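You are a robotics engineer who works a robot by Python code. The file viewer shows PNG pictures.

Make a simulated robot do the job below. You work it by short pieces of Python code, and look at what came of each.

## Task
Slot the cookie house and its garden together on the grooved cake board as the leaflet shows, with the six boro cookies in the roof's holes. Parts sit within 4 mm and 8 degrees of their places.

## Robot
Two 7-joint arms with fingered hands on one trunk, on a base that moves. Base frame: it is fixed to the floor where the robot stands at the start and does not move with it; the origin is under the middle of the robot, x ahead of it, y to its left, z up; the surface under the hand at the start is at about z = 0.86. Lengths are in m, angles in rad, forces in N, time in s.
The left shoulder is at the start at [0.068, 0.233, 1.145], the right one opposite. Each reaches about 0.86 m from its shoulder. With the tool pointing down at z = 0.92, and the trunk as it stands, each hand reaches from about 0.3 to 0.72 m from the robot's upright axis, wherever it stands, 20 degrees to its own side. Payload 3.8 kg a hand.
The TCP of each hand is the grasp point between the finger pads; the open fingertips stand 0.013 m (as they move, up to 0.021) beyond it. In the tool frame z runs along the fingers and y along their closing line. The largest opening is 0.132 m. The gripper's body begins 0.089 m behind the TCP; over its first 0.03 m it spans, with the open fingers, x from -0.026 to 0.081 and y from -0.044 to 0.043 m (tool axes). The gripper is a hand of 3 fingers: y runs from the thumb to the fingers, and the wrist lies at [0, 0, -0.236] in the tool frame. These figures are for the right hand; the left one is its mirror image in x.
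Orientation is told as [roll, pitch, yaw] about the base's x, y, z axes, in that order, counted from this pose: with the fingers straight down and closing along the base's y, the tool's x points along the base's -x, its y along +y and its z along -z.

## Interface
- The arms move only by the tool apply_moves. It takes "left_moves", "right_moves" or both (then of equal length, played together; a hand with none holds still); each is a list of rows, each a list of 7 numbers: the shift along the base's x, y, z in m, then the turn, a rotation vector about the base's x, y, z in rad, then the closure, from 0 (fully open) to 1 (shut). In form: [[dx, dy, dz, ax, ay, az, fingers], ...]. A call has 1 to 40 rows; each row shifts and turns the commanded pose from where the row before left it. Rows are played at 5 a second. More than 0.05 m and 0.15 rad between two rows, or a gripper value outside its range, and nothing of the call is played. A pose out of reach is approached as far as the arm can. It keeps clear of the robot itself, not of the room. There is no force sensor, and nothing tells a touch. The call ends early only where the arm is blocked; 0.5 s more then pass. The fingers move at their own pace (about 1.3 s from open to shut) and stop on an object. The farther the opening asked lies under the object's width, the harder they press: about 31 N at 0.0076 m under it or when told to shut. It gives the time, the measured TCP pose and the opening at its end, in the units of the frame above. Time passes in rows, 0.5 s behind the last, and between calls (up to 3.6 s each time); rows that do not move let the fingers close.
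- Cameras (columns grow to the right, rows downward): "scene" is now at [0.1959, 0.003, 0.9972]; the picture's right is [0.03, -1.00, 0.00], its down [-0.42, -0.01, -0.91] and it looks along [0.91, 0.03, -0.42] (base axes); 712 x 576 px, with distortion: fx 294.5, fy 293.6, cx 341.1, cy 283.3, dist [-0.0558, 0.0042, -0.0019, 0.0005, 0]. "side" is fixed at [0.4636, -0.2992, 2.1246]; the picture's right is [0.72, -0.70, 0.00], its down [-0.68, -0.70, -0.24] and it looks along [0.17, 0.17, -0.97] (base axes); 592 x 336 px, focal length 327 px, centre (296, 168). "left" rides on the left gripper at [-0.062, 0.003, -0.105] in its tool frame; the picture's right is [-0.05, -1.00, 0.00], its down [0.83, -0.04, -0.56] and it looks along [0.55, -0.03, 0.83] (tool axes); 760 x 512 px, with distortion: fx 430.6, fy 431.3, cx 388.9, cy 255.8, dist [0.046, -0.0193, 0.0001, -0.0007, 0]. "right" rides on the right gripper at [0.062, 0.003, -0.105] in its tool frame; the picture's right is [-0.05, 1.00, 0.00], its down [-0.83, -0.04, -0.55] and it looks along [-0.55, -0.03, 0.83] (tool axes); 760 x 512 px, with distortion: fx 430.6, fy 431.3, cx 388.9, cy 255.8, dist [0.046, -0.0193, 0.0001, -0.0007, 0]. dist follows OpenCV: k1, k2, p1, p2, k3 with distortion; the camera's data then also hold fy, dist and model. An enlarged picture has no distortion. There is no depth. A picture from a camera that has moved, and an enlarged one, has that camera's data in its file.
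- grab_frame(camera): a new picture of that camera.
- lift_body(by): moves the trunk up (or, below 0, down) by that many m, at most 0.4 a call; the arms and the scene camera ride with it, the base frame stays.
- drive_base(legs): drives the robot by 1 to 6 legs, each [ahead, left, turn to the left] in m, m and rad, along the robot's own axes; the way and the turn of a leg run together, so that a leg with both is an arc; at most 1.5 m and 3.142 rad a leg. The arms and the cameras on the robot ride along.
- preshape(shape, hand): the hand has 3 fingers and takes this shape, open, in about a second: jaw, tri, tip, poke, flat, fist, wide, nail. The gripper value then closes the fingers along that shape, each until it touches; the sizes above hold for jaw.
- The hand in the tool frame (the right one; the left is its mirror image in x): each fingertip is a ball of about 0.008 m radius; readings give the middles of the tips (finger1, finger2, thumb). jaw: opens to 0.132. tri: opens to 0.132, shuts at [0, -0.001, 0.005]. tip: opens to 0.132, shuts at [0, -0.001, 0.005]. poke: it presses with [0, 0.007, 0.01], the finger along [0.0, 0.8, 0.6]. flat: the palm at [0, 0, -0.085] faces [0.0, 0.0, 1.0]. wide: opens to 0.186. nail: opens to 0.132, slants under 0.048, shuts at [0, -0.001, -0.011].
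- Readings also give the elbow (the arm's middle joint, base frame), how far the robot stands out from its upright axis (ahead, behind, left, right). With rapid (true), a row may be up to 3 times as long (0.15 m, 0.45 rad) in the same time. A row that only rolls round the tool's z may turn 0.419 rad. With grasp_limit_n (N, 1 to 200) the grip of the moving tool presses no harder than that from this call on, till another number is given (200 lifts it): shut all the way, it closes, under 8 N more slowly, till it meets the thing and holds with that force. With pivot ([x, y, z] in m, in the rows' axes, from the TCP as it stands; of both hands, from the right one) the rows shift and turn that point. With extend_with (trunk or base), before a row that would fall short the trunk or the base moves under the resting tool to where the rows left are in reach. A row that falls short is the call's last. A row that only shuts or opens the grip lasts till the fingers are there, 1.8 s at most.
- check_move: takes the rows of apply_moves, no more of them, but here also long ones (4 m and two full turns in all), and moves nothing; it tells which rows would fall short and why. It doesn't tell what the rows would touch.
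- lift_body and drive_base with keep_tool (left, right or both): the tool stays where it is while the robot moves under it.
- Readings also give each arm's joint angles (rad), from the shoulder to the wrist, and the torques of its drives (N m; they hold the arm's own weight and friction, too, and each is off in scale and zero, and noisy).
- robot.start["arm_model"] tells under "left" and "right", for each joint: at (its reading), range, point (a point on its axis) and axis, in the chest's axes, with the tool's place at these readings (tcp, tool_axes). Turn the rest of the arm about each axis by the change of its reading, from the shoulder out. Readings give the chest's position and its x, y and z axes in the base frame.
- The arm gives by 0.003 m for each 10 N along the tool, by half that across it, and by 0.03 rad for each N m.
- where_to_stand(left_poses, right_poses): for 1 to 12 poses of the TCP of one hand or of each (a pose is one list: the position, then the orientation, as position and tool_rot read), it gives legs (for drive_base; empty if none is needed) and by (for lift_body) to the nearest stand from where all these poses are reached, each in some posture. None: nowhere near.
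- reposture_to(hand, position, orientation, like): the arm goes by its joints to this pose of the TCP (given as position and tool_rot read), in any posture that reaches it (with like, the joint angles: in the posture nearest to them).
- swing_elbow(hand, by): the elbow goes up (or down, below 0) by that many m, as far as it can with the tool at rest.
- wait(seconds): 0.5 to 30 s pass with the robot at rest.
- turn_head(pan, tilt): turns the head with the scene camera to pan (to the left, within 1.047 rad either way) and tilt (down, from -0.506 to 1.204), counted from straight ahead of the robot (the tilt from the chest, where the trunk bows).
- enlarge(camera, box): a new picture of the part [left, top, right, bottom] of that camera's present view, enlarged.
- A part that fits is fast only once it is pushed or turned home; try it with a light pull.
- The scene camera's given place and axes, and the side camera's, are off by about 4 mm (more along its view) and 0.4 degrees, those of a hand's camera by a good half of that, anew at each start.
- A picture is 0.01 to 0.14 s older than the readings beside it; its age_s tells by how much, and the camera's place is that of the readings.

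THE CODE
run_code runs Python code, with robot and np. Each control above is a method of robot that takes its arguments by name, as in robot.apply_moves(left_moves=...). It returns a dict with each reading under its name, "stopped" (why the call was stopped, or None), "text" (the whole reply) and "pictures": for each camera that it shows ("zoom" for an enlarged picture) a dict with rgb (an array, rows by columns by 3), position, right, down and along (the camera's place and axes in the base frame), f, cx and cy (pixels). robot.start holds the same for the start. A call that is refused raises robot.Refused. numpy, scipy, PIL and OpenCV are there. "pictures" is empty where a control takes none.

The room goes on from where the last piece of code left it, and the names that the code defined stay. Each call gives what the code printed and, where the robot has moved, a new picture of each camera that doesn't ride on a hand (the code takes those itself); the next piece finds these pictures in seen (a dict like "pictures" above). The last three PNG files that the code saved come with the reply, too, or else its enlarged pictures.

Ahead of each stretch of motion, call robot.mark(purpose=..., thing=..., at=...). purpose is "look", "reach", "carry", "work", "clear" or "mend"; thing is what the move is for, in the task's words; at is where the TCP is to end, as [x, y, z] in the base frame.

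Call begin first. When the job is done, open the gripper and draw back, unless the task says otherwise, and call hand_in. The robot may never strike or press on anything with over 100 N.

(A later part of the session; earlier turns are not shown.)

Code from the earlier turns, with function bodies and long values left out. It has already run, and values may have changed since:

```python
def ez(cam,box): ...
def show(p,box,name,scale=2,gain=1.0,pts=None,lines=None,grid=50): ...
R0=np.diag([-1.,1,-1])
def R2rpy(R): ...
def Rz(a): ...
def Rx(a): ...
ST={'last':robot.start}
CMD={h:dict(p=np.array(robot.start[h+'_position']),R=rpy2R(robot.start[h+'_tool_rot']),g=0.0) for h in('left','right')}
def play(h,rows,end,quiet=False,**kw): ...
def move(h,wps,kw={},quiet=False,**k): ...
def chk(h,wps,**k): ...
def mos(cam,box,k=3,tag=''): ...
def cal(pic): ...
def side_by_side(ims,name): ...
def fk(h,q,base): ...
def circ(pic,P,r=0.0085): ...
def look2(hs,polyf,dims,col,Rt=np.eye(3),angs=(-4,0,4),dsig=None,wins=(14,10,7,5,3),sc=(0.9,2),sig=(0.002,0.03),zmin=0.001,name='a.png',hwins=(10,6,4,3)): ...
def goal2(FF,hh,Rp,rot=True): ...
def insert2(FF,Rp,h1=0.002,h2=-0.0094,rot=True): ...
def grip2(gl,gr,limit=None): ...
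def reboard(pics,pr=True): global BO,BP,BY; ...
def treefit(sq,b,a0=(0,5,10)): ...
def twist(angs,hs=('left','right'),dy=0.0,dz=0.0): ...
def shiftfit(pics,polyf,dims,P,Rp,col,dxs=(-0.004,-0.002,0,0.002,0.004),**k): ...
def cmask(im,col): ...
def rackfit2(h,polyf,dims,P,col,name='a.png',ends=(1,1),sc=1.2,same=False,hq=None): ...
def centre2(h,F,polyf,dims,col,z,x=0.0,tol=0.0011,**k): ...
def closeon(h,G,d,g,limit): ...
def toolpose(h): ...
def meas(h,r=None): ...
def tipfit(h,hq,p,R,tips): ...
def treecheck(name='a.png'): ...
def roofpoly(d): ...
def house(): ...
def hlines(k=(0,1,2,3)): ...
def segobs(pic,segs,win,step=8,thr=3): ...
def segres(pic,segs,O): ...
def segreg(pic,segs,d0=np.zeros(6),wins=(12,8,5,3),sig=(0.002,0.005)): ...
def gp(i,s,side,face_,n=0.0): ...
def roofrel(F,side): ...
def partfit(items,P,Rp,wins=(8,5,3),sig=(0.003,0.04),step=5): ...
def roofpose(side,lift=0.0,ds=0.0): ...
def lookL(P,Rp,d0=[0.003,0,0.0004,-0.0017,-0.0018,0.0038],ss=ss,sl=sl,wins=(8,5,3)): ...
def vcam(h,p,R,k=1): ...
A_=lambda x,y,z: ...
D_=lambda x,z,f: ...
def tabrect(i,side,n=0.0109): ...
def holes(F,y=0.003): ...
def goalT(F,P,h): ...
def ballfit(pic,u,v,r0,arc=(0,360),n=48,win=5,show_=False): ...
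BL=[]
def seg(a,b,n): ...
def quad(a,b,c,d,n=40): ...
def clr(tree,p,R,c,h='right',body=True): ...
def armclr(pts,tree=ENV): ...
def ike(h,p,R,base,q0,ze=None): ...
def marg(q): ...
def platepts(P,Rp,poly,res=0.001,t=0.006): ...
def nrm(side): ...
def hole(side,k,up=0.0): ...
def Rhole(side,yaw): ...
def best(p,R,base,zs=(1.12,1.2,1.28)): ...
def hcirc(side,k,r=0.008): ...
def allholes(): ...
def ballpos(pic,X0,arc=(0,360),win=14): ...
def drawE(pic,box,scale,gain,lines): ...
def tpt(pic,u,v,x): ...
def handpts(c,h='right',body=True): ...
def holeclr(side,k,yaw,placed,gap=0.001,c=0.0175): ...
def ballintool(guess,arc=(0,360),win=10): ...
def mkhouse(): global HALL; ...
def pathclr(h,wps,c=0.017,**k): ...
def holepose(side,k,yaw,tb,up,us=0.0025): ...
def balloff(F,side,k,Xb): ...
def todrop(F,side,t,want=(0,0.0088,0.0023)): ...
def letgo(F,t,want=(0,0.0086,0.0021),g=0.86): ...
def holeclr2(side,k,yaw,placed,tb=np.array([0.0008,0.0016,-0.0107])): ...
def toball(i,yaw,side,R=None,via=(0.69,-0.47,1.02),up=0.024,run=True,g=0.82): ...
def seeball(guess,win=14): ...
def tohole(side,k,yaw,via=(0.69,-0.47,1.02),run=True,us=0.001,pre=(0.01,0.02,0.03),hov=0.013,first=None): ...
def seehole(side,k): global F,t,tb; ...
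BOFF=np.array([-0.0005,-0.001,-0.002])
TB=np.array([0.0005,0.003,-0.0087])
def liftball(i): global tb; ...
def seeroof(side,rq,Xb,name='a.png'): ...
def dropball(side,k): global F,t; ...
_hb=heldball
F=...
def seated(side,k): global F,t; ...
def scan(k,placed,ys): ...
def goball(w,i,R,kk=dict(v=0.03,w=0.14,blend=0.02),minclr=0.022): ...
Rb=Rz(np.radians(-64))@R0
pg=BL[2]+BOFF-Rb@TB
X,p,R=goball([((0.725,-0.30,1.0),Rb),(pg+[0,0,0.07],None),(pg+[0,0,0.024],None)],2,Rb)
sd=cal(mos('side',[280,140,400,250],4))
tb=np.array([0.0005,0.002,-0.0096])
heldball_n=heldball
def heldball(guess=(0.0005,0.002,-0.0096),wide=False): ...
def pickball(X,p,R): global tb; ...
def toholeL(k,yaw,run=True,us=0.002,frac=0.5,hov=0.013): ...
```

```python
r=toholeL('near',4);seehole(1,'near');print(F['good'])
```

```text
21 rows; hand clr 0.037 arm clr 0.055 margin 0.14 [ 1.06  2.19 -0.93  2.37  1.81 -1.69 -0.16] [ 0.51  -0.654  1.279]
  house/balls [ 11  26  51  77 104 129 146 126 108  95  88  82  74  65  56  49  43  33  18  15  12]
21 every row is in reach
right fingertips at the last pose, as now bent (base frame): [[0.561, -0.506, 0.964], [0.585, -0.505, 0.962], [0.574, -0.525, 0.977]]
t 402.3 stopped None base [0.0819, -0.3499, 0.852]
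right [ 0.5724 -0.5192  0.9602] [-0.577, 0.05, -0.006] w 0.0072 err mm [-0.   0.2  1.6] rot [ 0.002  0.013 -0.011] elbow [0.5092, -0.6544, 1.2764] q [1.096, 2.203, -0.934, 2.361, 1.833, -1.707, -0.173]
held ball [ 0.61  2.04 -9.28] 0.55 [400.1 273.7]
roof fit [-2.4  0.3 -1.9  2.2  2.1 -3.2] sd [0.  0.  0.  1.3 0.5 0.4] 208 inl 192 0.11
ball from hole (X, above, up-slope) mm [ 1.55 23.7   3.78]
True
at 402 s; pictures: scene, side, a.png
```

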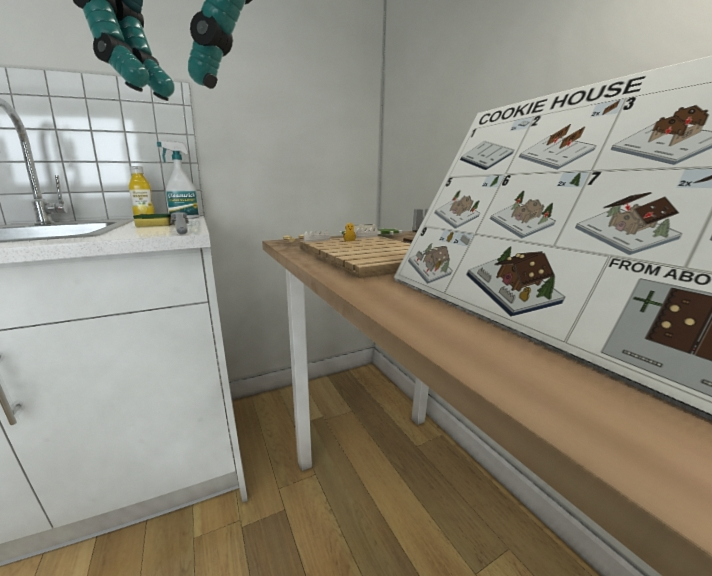

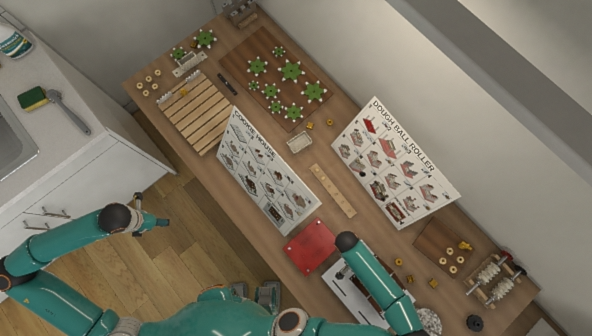

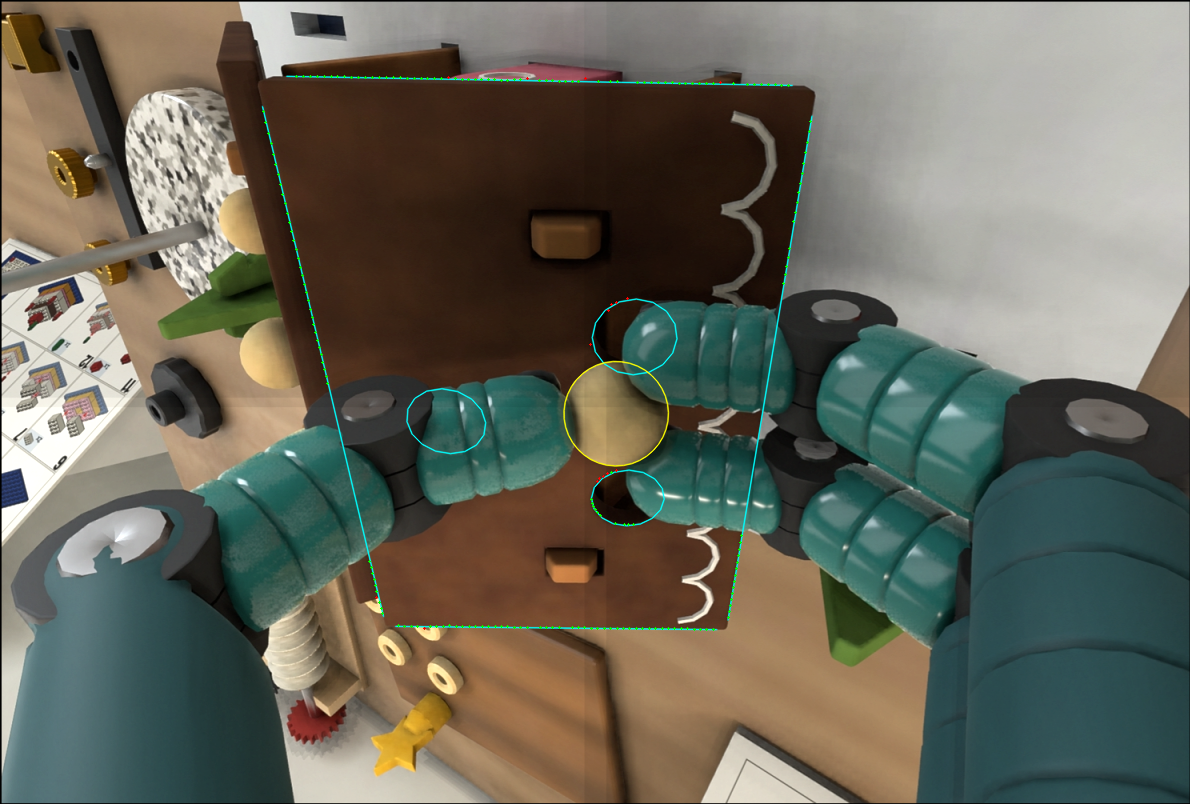

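```python
dropball(1,'near')
```

```text
t 403.8 stopped None base [0.0819, -0.3498, 0.852]
right [ 0.5694 -0.5276  0.9438] [-0.576, 0.048, -0.004] w 0.0067 err mm [-1.  -0.8 -0.3] rot [ 0.003  0.011 -0.009] elbow [0.509, -0.6579, 1.2728] q [1.096, 2.201, -1.0, 2.382, 1.785, -1.658, -0.164]
held ball [ 0.66  1.77 -9.36] 0.49 [395.2 273.8]
roof fit [-2.7 -0.4 -2.3  1.4  2.5 -1.1] sd [0.  0.  0.  1.1 0.4 0.4] 228 inl 210 0.18
ball from hole (X, above, up-slope) mm [-0.43  7.25  2.06]
t 405.3 stopped None base [0.0819, -0.3498, 0.852]
right [ 0.5696 -0.5277  0.9443] [-0.576, 0.048, -0.004] w 0.0184 err mm [-0.8 -0.9  0.2] rot [ 0.003  0.011 -0.009] elbow [0.5086, -0.657, 1.2766] q [1.096, 2.203, -0.998, 2.381, 1.787, -1.66, -0.166]
66 0.16491436687224303
roof fit [-2.7 -0.5 -2.2  1.3  2.4 -1.3] sd [0.  0.  0.  1.1 0.4 0.4] 220 inl 197 0.16
ball from hole (X, above, up-slope) mm [ 0.11  3.46 -0.07]
at 405 s; pictures: scene, side, a.png
```

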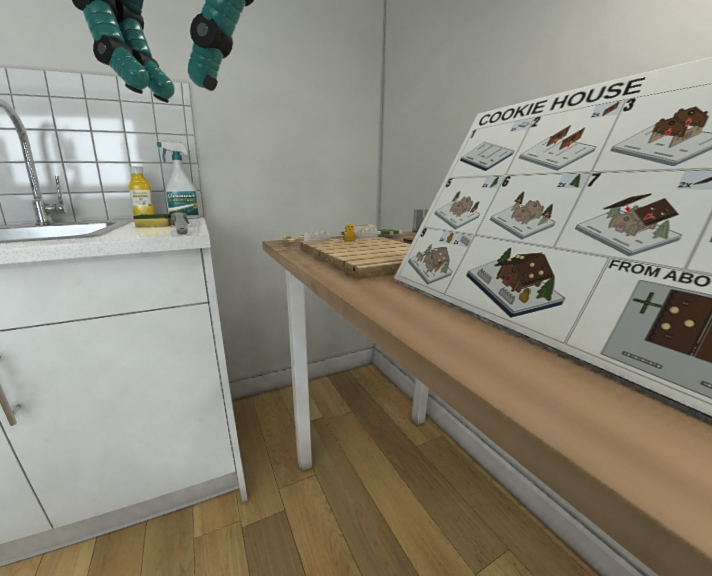

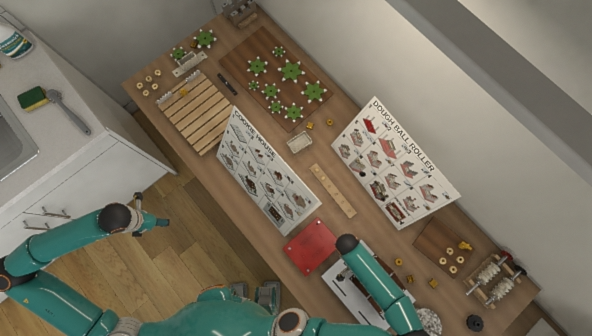

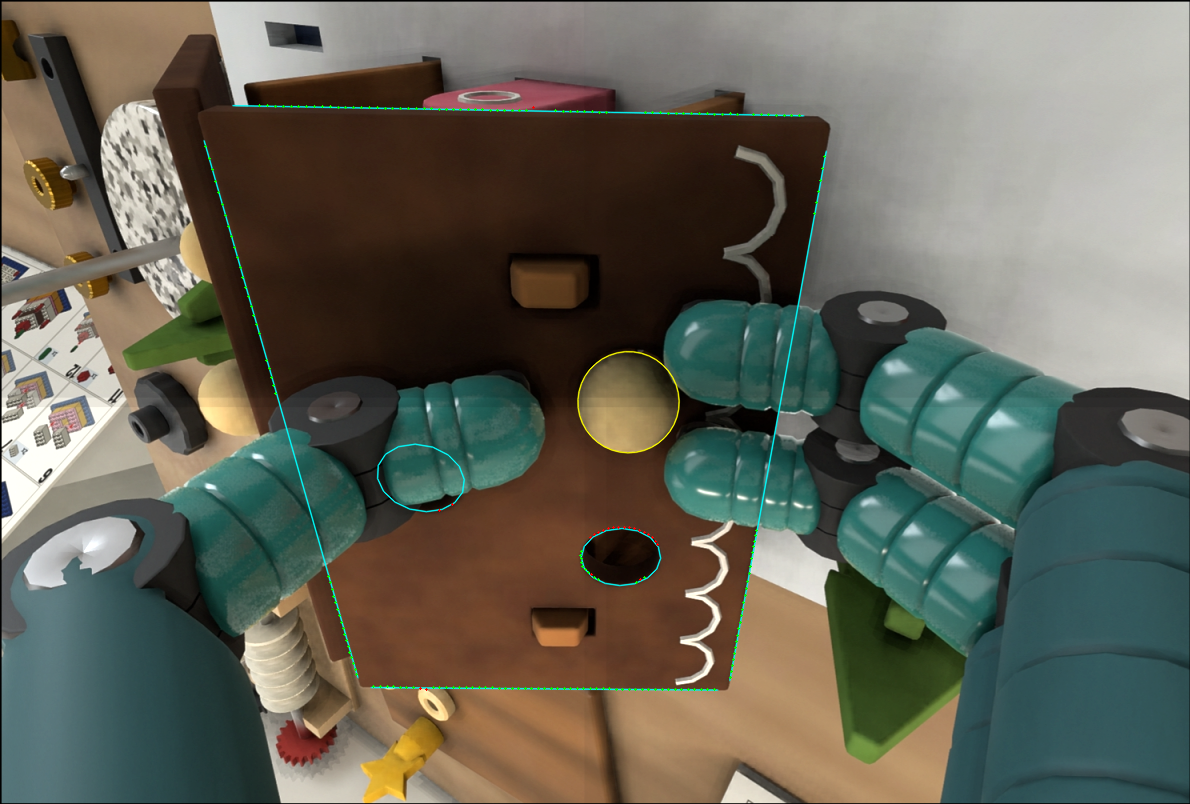

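```python
def backtoball(i,yaw,y0):
    Rb=Rz(np.radians(yaw))@R0;pg=BL[i]+BOFF-Rb@TB;p0=CMD['right']['p'];Nn=nrm(1)
    w=[(p0+Nn*0.028,None),(p0+Nn*0.042+[0.008,0,0.025],None),((0.68,-0.43,1.025),Rx(-0.15)@Rz(np.radians(y0+(yaw-y0)*0.5))@R0),((0.732,pg[1]-0.085,0.985),Rb),(pg+[0,0,0.07],None),(pg+[0,0,0.024],None)]
    return w,Rb
w,Rb=backtoball(1,112,0)
X,p,R=goball(w,1,Rb,dict(v=0.032,w=0.14,blend=0.016,g=0.82,gspan=(0.3,0.7)))
sd=cal(mos('side',[280,130,400,240],4));show(sd,[0,0,*sd['rgb'].shape[1::-1]],'b.png',1.2,1.1,grid=0,pts=[[0.620,-0.245,1.129]])
```

```text
24 rows; hand clr 0.039 arm clr 0.045 margin 0.13 [ 1.39  1.25 -0.89  1.39  1.49 -1.64 -2.23] [ 0.626 -0.456  1.11 ]
  house/balls [  6  16  26  36  40  48  54  61  68  77  87  97 110 122 137 152 148 129 106  81  62  40  19  13]
24 every row is in reach
right fingertips at the last pose, as now bent (base frame): [[0.724, -0.196, 0.904], [0.715, -0.174, 0.904], [0.753, -0.171, 0.905]]
t 410.6 stopped None base [0.0819, -0.3498, 0.852]
right [ 0.7338 -0.1793  0.893 ] [0.005, 0.006, 1.954] w 0.0224 err mm [-1.1 -1.4  1.7] rot [-0.007  0.002 -0.001] elbow [0.6276, -0.4529, 1.1126] q [1.433, 1.251, -0.929, 1.382, 1.511, -1.637, -2.229]
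arm clr now 0.043
ball in tool [ 1.7  5.2 16.5] 72 0.14 world [ 0.7317 -0.1814  0.8743]
at 411 s; pictures: scene, side, a.png, b.png
```

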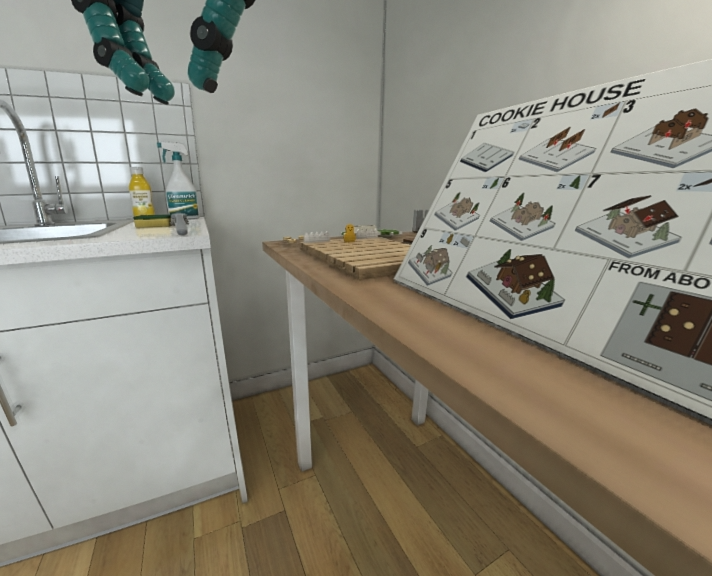

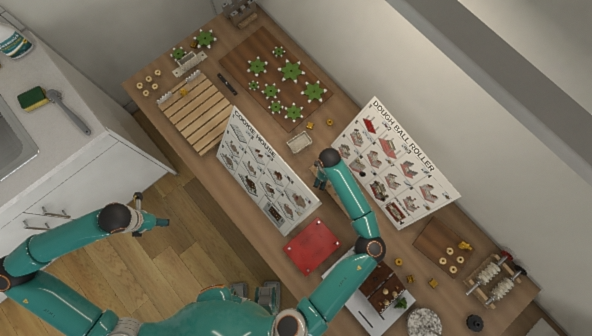

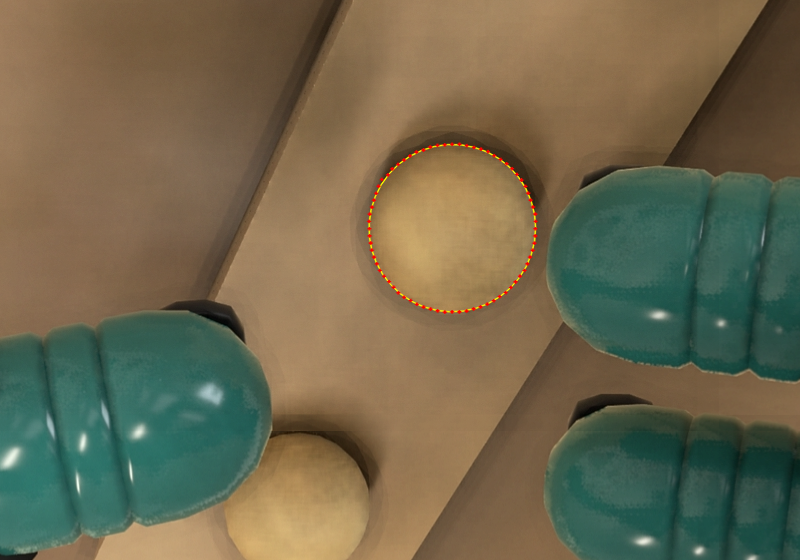

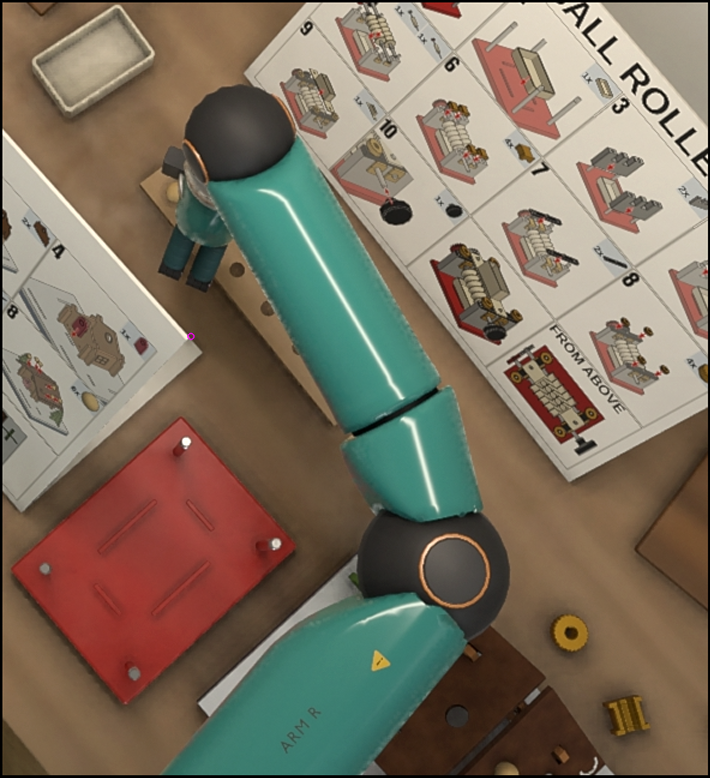

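```python
NEXT=(1,'far')
if pickball(X,p,R): liftball(1)
```

```text
t 412.6 stopped None base [0.0819, -0.3498, 0.852]
right [ 0.7339 -0.1822  0.8675] [0.005, 0.006, 1.954] w 0.0224 err mm [ 0.7 -2.2  1.7] rot [-0.007  0.002 -0.001] elbow [0.6271, -0.4599, 1.1036] q [1.386, 1.246, -0.932, 1.393, 1.494, -1.588, -2.227]
ball in tool [-1.2  3.3 -8.9] 72 0.21 world [ 0.7302 -0.1812  0.8767]
t 413.9 stopped None base [0.0819, -0.3498, 0.852]
right [ 0.7332 -0.1781  0.8676] [0.005, 0.006, 1.954] w 0.0097 err mm [0.9 0.5 1.7] rot [-0.007  0.002 -0.001] elbow [0.6283, -0.4571, 1.1003] q [1.388, 1.243, -0.932, 1.395, 1.492, -1.59, -2.222]
1 [[0.0121, 0.0115, -0.0113], [-0.0123, 0.0112, -0.0114], [0.0008, -0.0142, -0.0127]]
held ball [ 1.26  1.42 -8.88] 0.43 [388.2 260.3]
t 414.7 stopped None base [0.0819, -0.3499, 0.852]
right [ 0.7329 -0.1799  0.8768] [0.005, 0.006, 1.954] w 0.0078 err mm [ 0.6 -1.3  0.9] rot [-0.007  0.002 -0.001] elbow [0.6247, -0.4576, 1.1066] q [1.4, 1.25, -0.925, 1.396, 1.499, -1.607, -2.222]
[[0.012, 0.0114, -0.0114], [-0.0121, 0.0113, -0.0097], [0.0001, -0.0138, -0.0123]]
held ball [ 1.19  1.91 -8.66] 0.48 [397.2 258.5]
at 415 s; pictures: scene, side, a.png, b.png
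```

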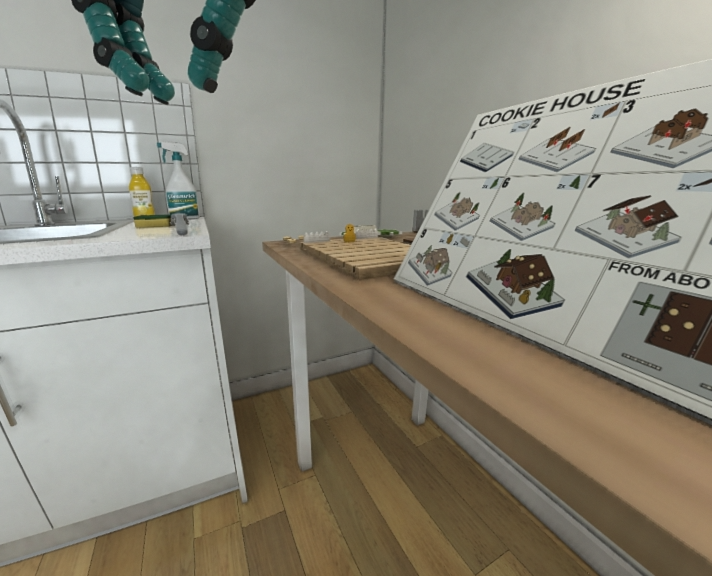

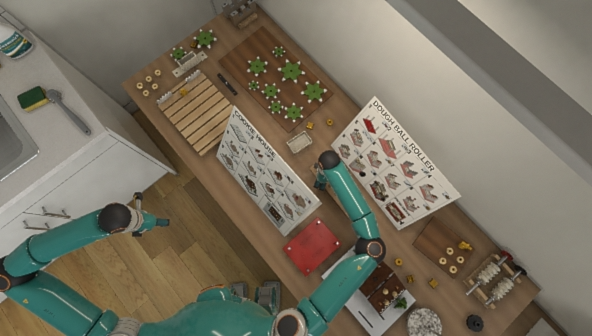

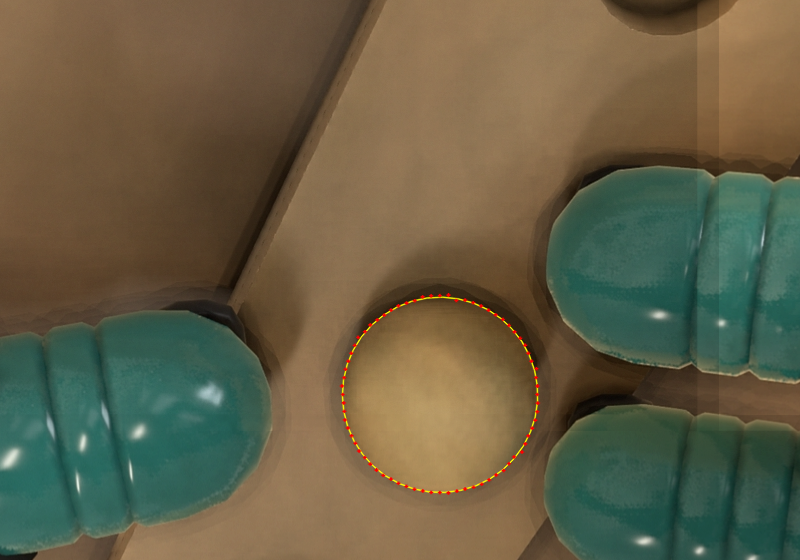

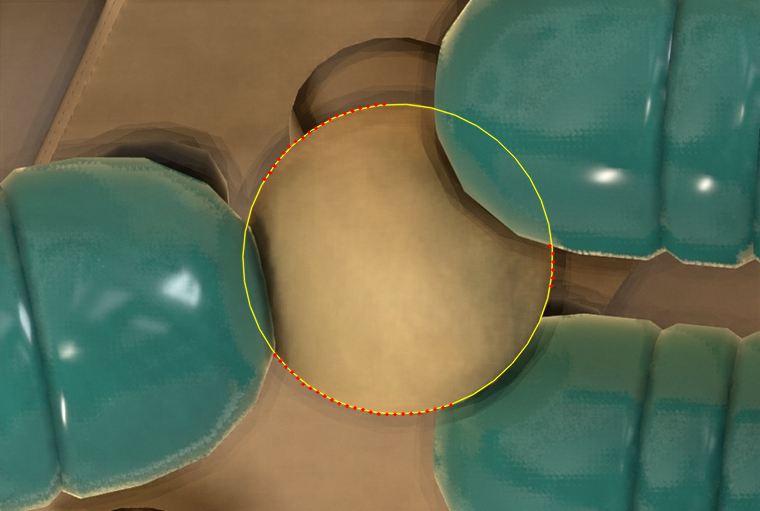

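```python
r=robot.wait(seconds=1.5);ST['last']=r;t_a=heldball(tb)[0]
r=robot.wait(seconds=1.5);ST['last']=r;tb=heldball(t_a)[0]
toholeL('far',143,run=False)
```

```text
held ball [ 1.19  1.9  -8.63] 0.51 [397.1 258.3]
held ball [ 1.18  1.68 -8.77] 0.48 [393.  260.1]
20 rows; hand clr 0.056 arm clr 0.044 margin 0.11 [ 1.07  2.13 -0.95  2.23  1.76 -1.73 -2.68] [ 0.523 -0.649  1.267]
  house/balls [ 22  34  58  85 113 139 160 153 131 112  97  88  80  68  59  54  41  21  10  11]
20 every row is in reach
right fingertips at the last pose, as now bent (base frame): [[0.615, -0.526, 0.976], [0.597, -0.513, 0.968], [0.622, -0.503, 0.962]]
at 418 s; pictures: scene, side, 1299_zoom.png, 1302_zoom.png
```

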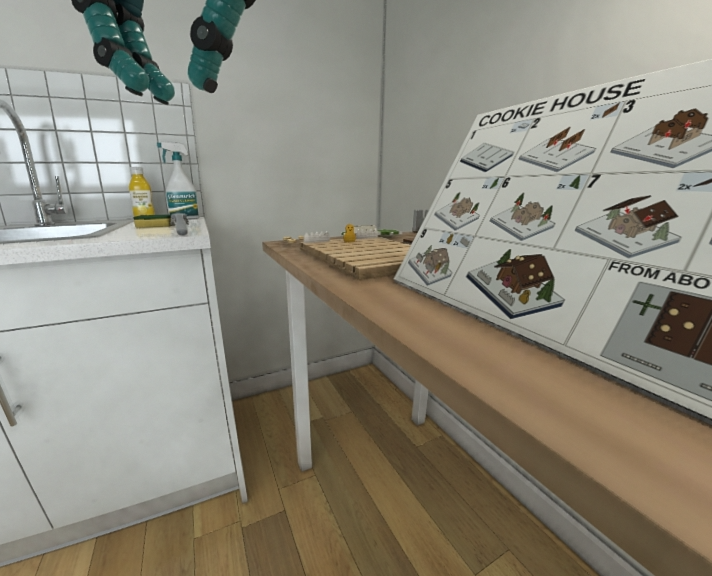

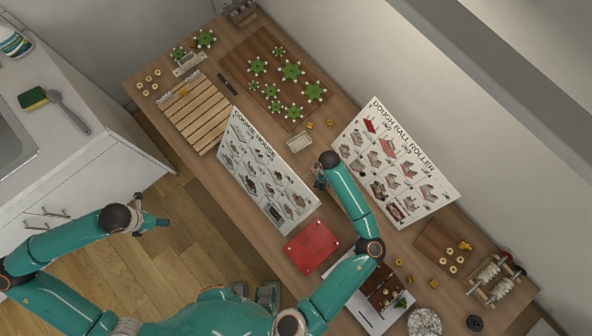

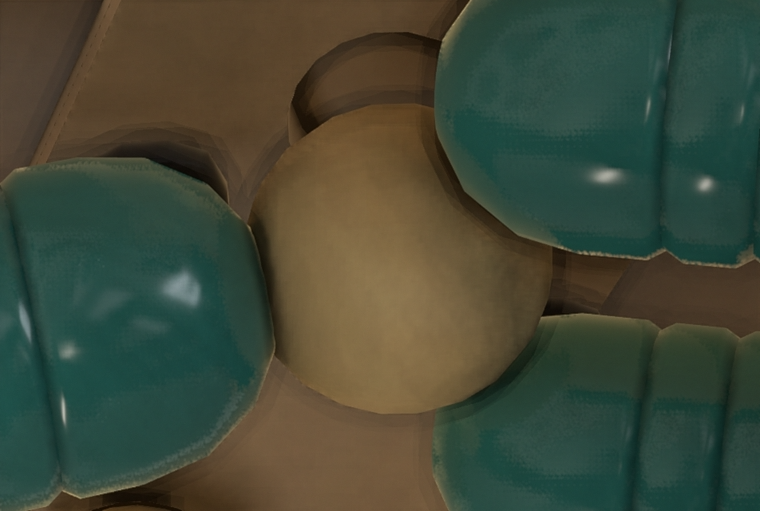

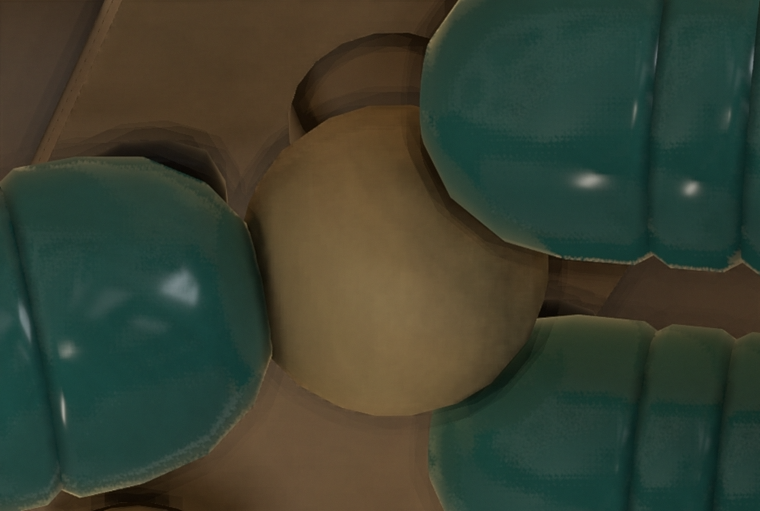

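```python
r=toholeL('far',143);seehole(1,'far');print(F['good'])
```

```text
20 rows; hand clr 0.056 arm clr 0.044 margin 0.11 [ 1.07  2.13 -0.95  2.23  1.76 -1.73 -2.68] [ 0.523 -0.649  1.267]
  house/balls [ 22  34  58  85 113 139 160 153 131 112  97  88  80  68  59  54  41  21  10  11]
20 every row is in reach
right fingertips at the last pose, as now bent (base frame): [[0.615, -0.526, 0.976], [0.597, -0.513, 0.968], [0.622, -0.503, 0.962]]
t 422.0 stopped None base [0.0819, -0.3499, 0.852]
right [ 0.6114 -0.5176  0.9591] [0.494, 0.348, 2.531] w 0.0074 err mm [-0.5  0.6  2.2] rot [-0.016 -0.002  0.001] elbow [0.5282, -0.6503, 1.261] q [1.129, 2.124, -0.976, 2.234, 1.752, -1.768, -2.669]
held ball [ 1.24  1.8  -8.88] 0.65 [395.1 260.2]
roof fit [ 0.6 -1.  -0.7  8.6 -4.5  1.3] sd [0.  0.1 0.  2.7 0.9 0.5] 184 inl 163 0.12
ball from hole (X, above, up-slope) mm [ 0.06 24.74  2.02]
True
at 422 s; pictures: scene, side, a.png
```

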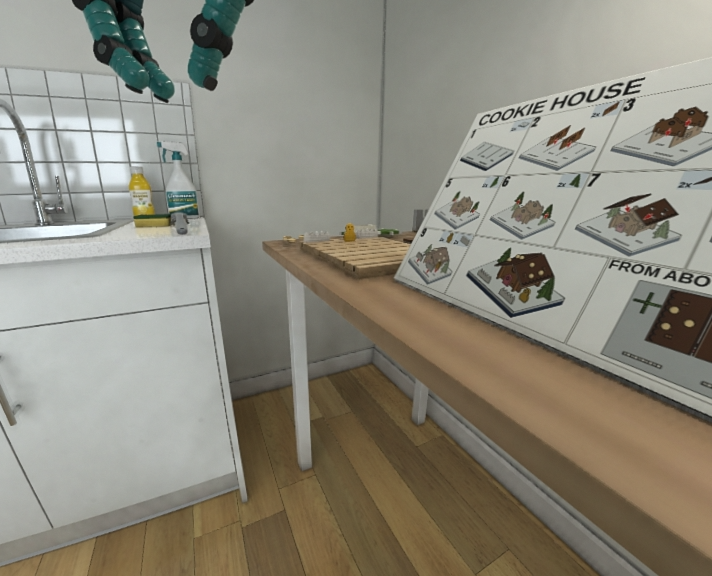

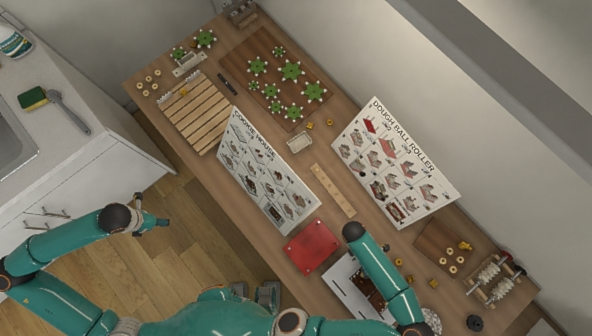

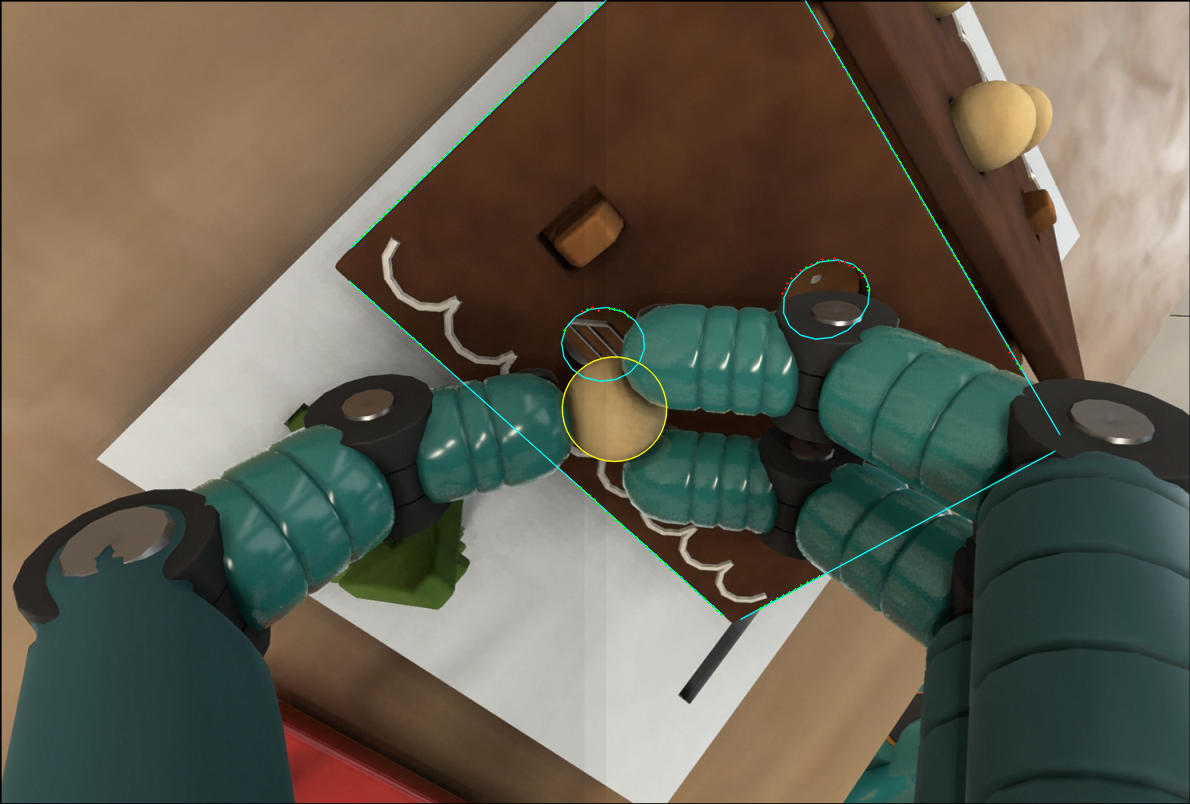

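```python
dropball(1,'far')
```

```text
t 423.1 stopped None base [0.0819, -0.3498, 0.852]
right [ 0.6116 -0.5281  0.9434] [0.494, 0.348, 2.531] w 0.0071 err mm [ 0.1 -0.3  1.3] rot [-0.016 -0.002  0.001] elbow [0.5229, -0.6527, 1.2626] q [1.103, 2.14, -1.016, 2.246, 1.723, -1.707, -2.676]
held ball [ 1.12  1.87 -8.67] 0.48 [396.5 259.7]
roof fit [-1.4 -1.  -1.7  3.8 -1.4  0.7] sd [0.  0.1 0.1 3.5 0.7 0.5] 167 inl 159 0.08
ball from hole (X, above, up-slope) mm [-0.13  7.17  2.23]
t 424.3 stopped None base [0.0819, -0.3498, 0.852]
right [ 0.6117 -0.528   0.9435] [0.491, 0.347, 2.531] w 0.0178 err mm [ 0.2 -0.2  1.4] rot [-0.013 -0.003  0.002] elbow [0.5229, -0.6527, 1.2626] q [1.103, 2.14, -1.014, 2.246, 1.723, -1.707, -2.676]
66 0.4994196550006953
roof fit [-1.1 -0.7 -1.4  4.2 -1.4  0.9] sd [0.  0.1 0.  3.  0.6 0.5] 167 inl 164 0.07
ball from hole (X, above, up-slope) mm [1.15 5.45 0.73]
at 424 s; pictures: scene, side, a.png
```

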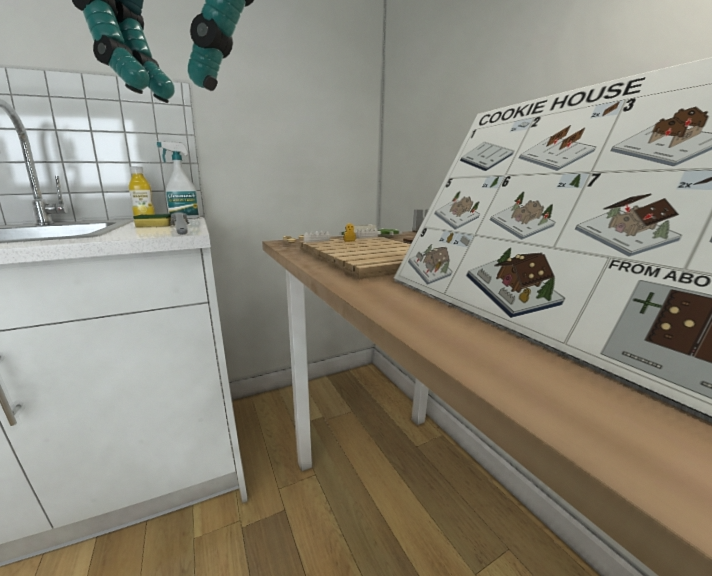

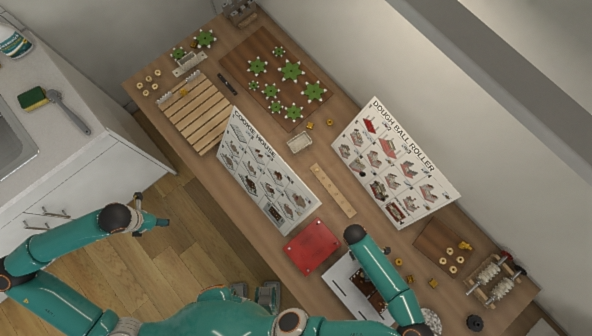

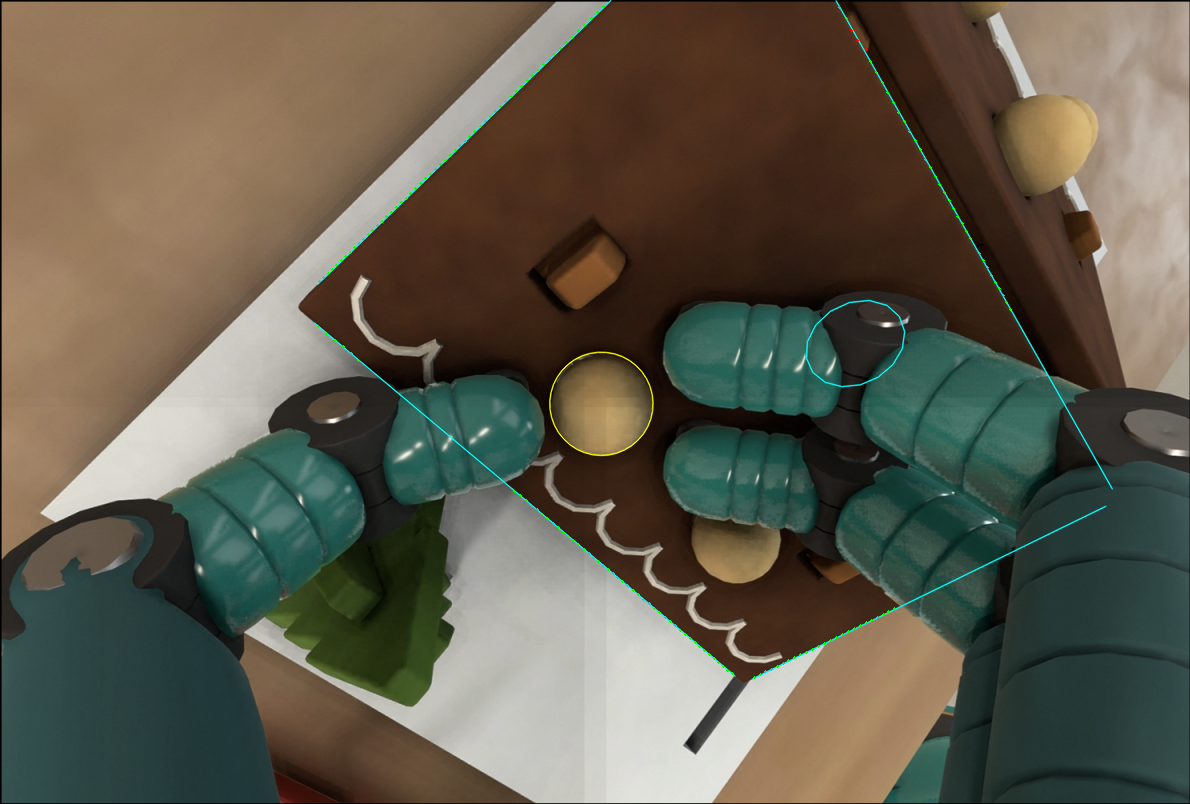

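```python
z=cal(ez('right',[320,205,450,305])|{'cam':'right'});sg=np.sign(F['R'][2,1]);Xs=F['P']+F['R']@[0.02,sg*(0.003+0.0034),0.0268]
side_by_side([show(z,[0,0,760,512],None,1,2.2,lines=circ(z,Xs,0.0085),grid=0),show(z,[0,0,760,512],None,1,2.2,grid=0)],'a.png')
```

```text
at 424 s; pictures: a.png
```

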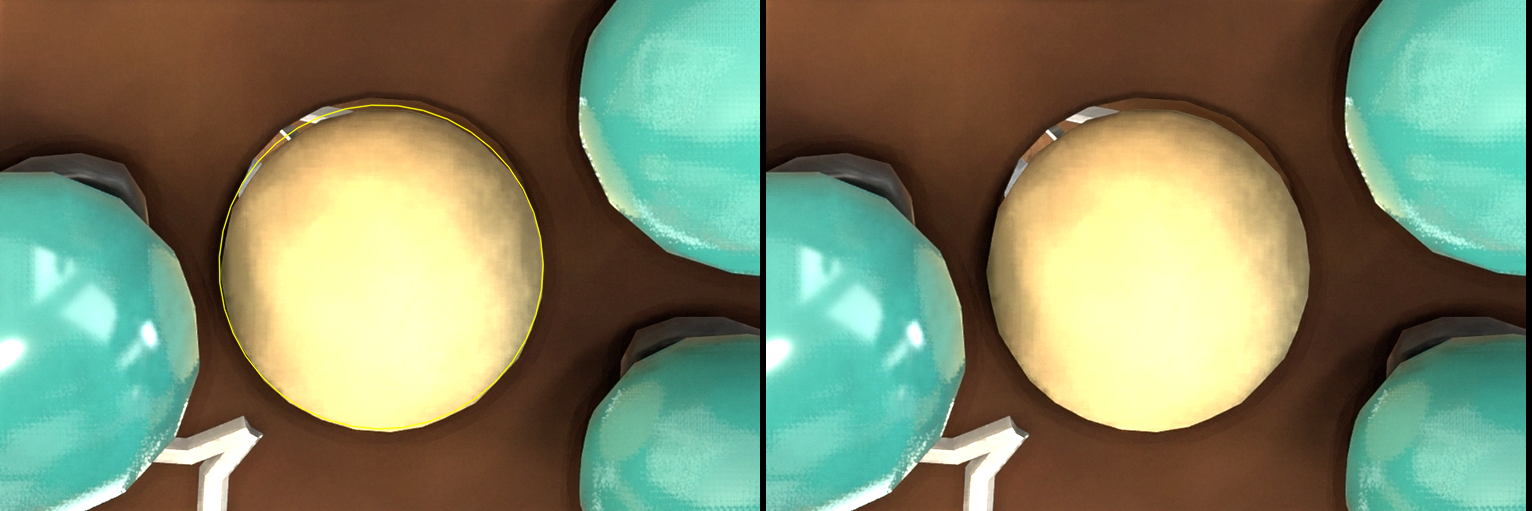

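```python
BOFF=np.array([-0.0015,-0.002,-0.002])
w,Rb=backtoball(0,112,143)
X,p,R=goball(w,0,Rb,dict(v=0.032,w=0.14,blend=0.016,g=0.82,gspan=(0.3,0.7)))
sd=cal(mos('side',[280,125,400,235],4));show(sd,[0,0,*sd['rgb'].shape[1::-1]],'b.png',1.2,1.1,grid=0,pts=[[0.620,-0.245,1.129]])
```

```text
19 rows; hand clr 0.052 arm clr 0.030 margin 0.13 [ 1.47  1.13 -0.91  1.24  1.45 -1.66 -2.25] [ 0.623 -0.414  1.105]
  house/balls [  5  13  33  52  60  74  87  97 113 136 160 154 132 108  83  63  41  20  14]
19 every row is in reach
right fingertips at the last pose, as now bent (base frame): [[0.728, -0.157, 0.904], [0.719, -0.135, 0.903], [0.757, -0.132, 0.905]]
t 428.5 stopped None base [0.0819, -0.3498, 0.852]
right [ 0.7396 -0.1397  0.8913] [0.005, 0.012, 1.953] w 0.0229 err mm [ 0.8 -0.8  0.1] rot [-0.013  0.    -0.002] elbow [0.6258, -0.4149, 1.1063] q [1.513, 1.133, -0.946, 1.237, 1.466, -1.669, -2.251]
arm clr now 0.027
ball in tool [ 0.6  3.3 16.9] 72 0.16 world [ 0.736  -0.1402  0.8751]
at 429 s; pictures: scene, side, a.png, b.png
```

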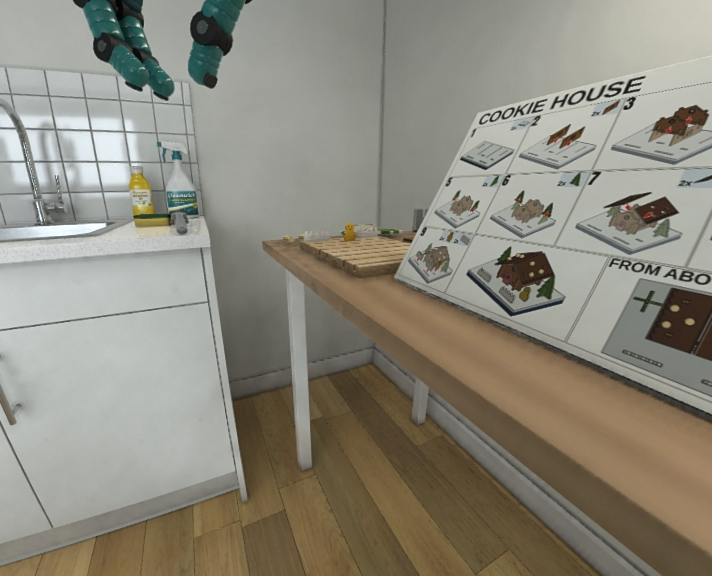

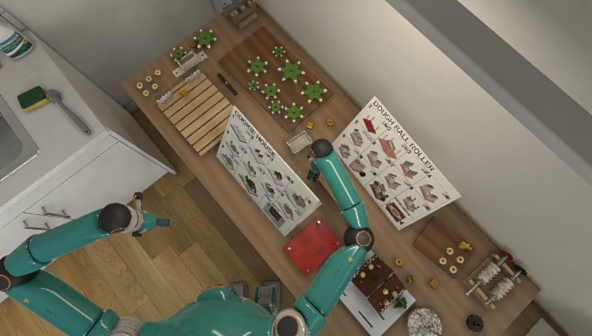

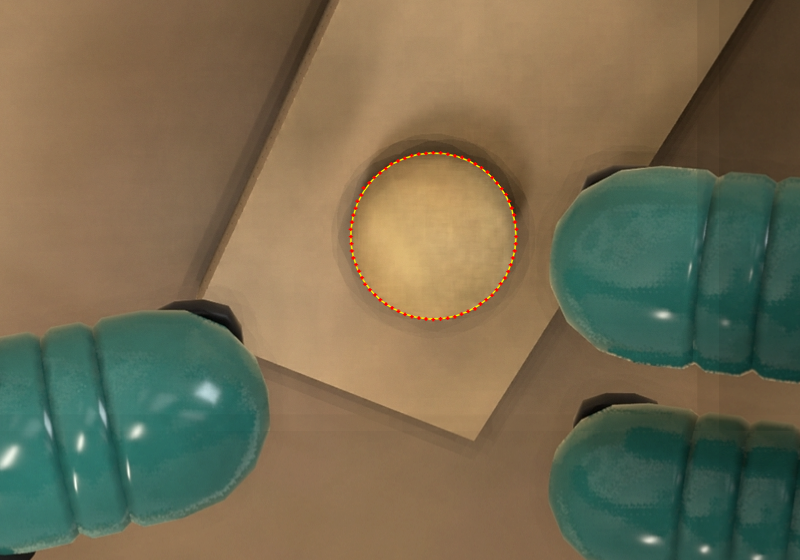

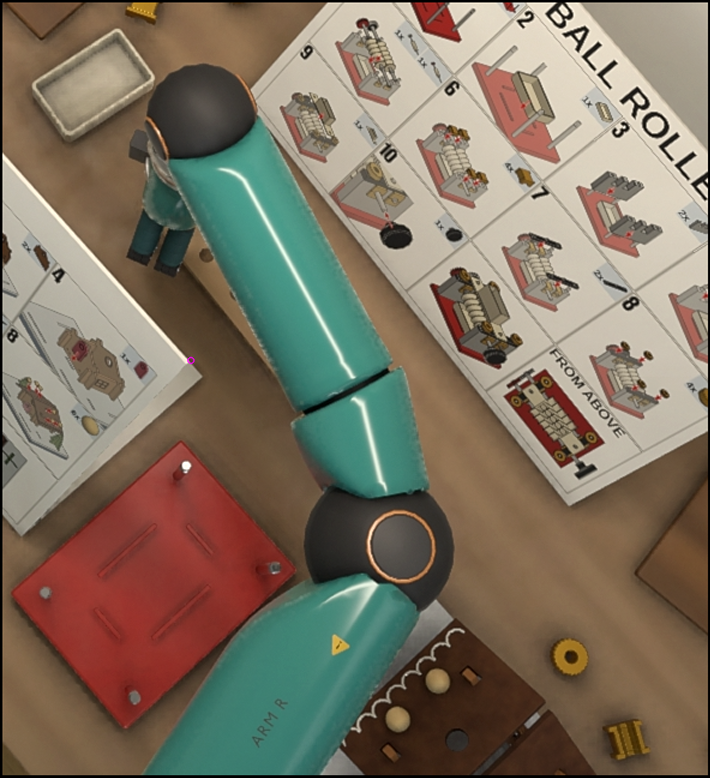

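```python
NEXT=(1,'top')
if pickball(X,p,R): liftball(0)
```

```text
t 430.0 stopped None base [0.0819, -0.3499, 0.852]
right [ 0.7397 -0.141   0.8676] [0.005, 0.012, 1.953] w 0.0231 err mm [ 1.  -1.6  2.3] rot [-0.013  0.    -0.002] elbow [0.6229, -0.4133, 1.0957] q [1.471, 1.119, -0.951, 1.232, 1.447, -1.623, -2.257]
ball in tool [ 0.3  2.9 -8.9] 72 0.15 world [ 0.7373 -0.1409  0.8759]
t 431.0 stopped None base [0.0819, -0.3499, 0.852]
right [ 0.7394 -0.1408  0.8677] [0.005, 0.012, 1.953] w 0.0095 err mm [ 0.7 -1.4  2.4] rot [-0.013  0.    -0.002] elbow [0.6229, -0.4133, 1.0957] q [1.471, 1.119, -0.951, 1.234, 1.447, -1.623, -2.255]
0 [[0.0123, 0.0109, -0.0114], [-0.0118, 0.0118, -0.0115], [0.0001, -0.015, -0.0116]]
held ball [ 0.37  2.33 -8.88] 0.46 [405.7 272.7]
t 431.8 stopped None base [0.0819, -0.3499, 0.852]
right [ 0.7384 -0.141   0.8761] [0.005, 0.012, 1.953] w 0.0086 err mm [-0.3 -1.6  0.8] rot [-0.013  0.    -0.002] elbow [0.6235, -0.4122, 1.0982] q [1.485, 1.126, -0.944, 1.237, 1.452, -1.642, -2.253]
[[0.0123, 0.0109, -0.0114], [-0.0112, 0.0107, -0.0111], [-0.0005, -0.014, -0.0123]]
held ball [ 0.4   1.9  -9.64] 0.71 [397.9 280.6]
at 432 s; pictures: scene, side, a.png, b.png
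```

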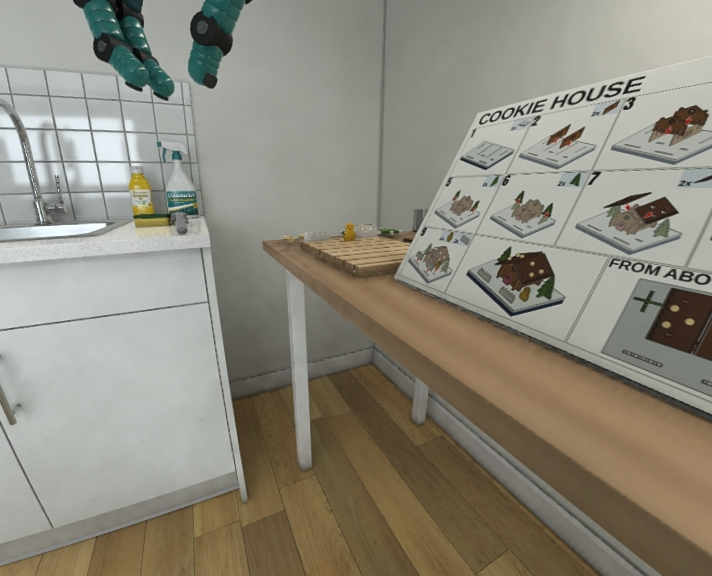

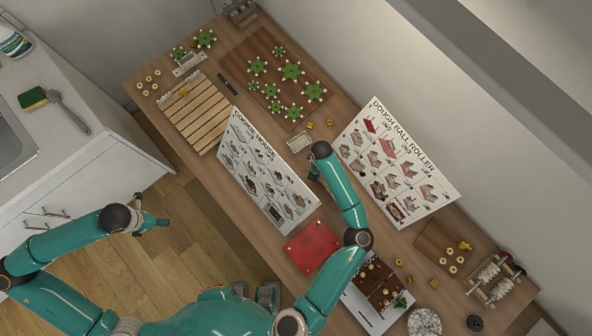

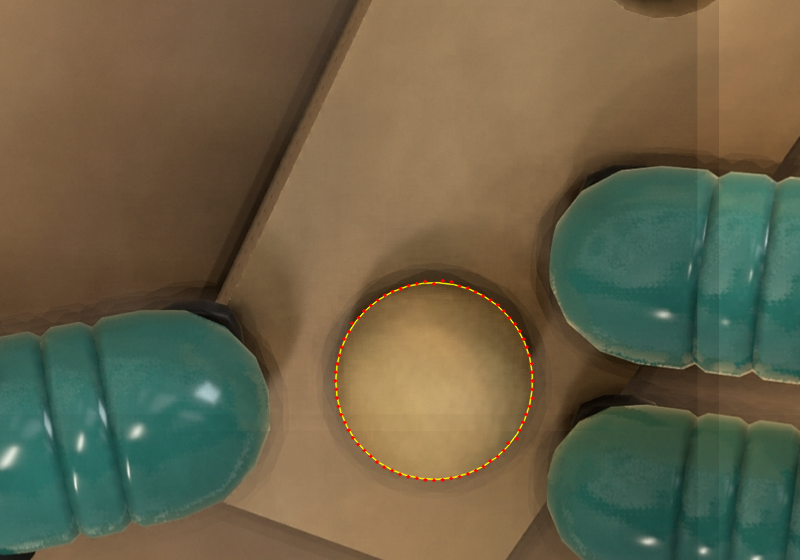

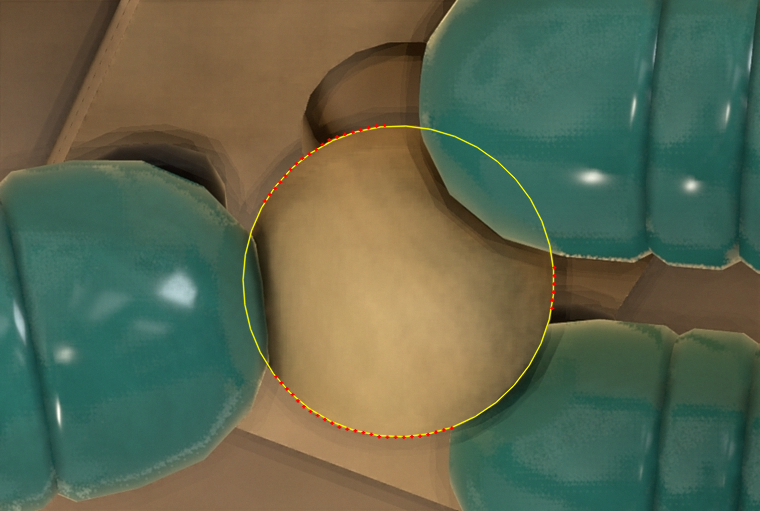

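```python
toholeL('top',99,run=False)
```

```text
21 rows; hand clr 0.051 arm clr 0.030 margin 0.18 [ 1.09  2.31 -1.    2.32  1.8  -1.66 -1.99] [ 0.48  -0.666  1.3  ]
  house/balls [278 282 280 266 251 234 211 187 163 140 119 101  89  82  71  65  66  63  41  21  14]
21 every row is in reach
right fingertips at the last pose, as now bent (base frame): [[0.584, -0.555, 0.996], [0.581, -0.536, 0.983], [0.607, -0.543, 0.988]]
at 432 s; pictures: scene, side
```

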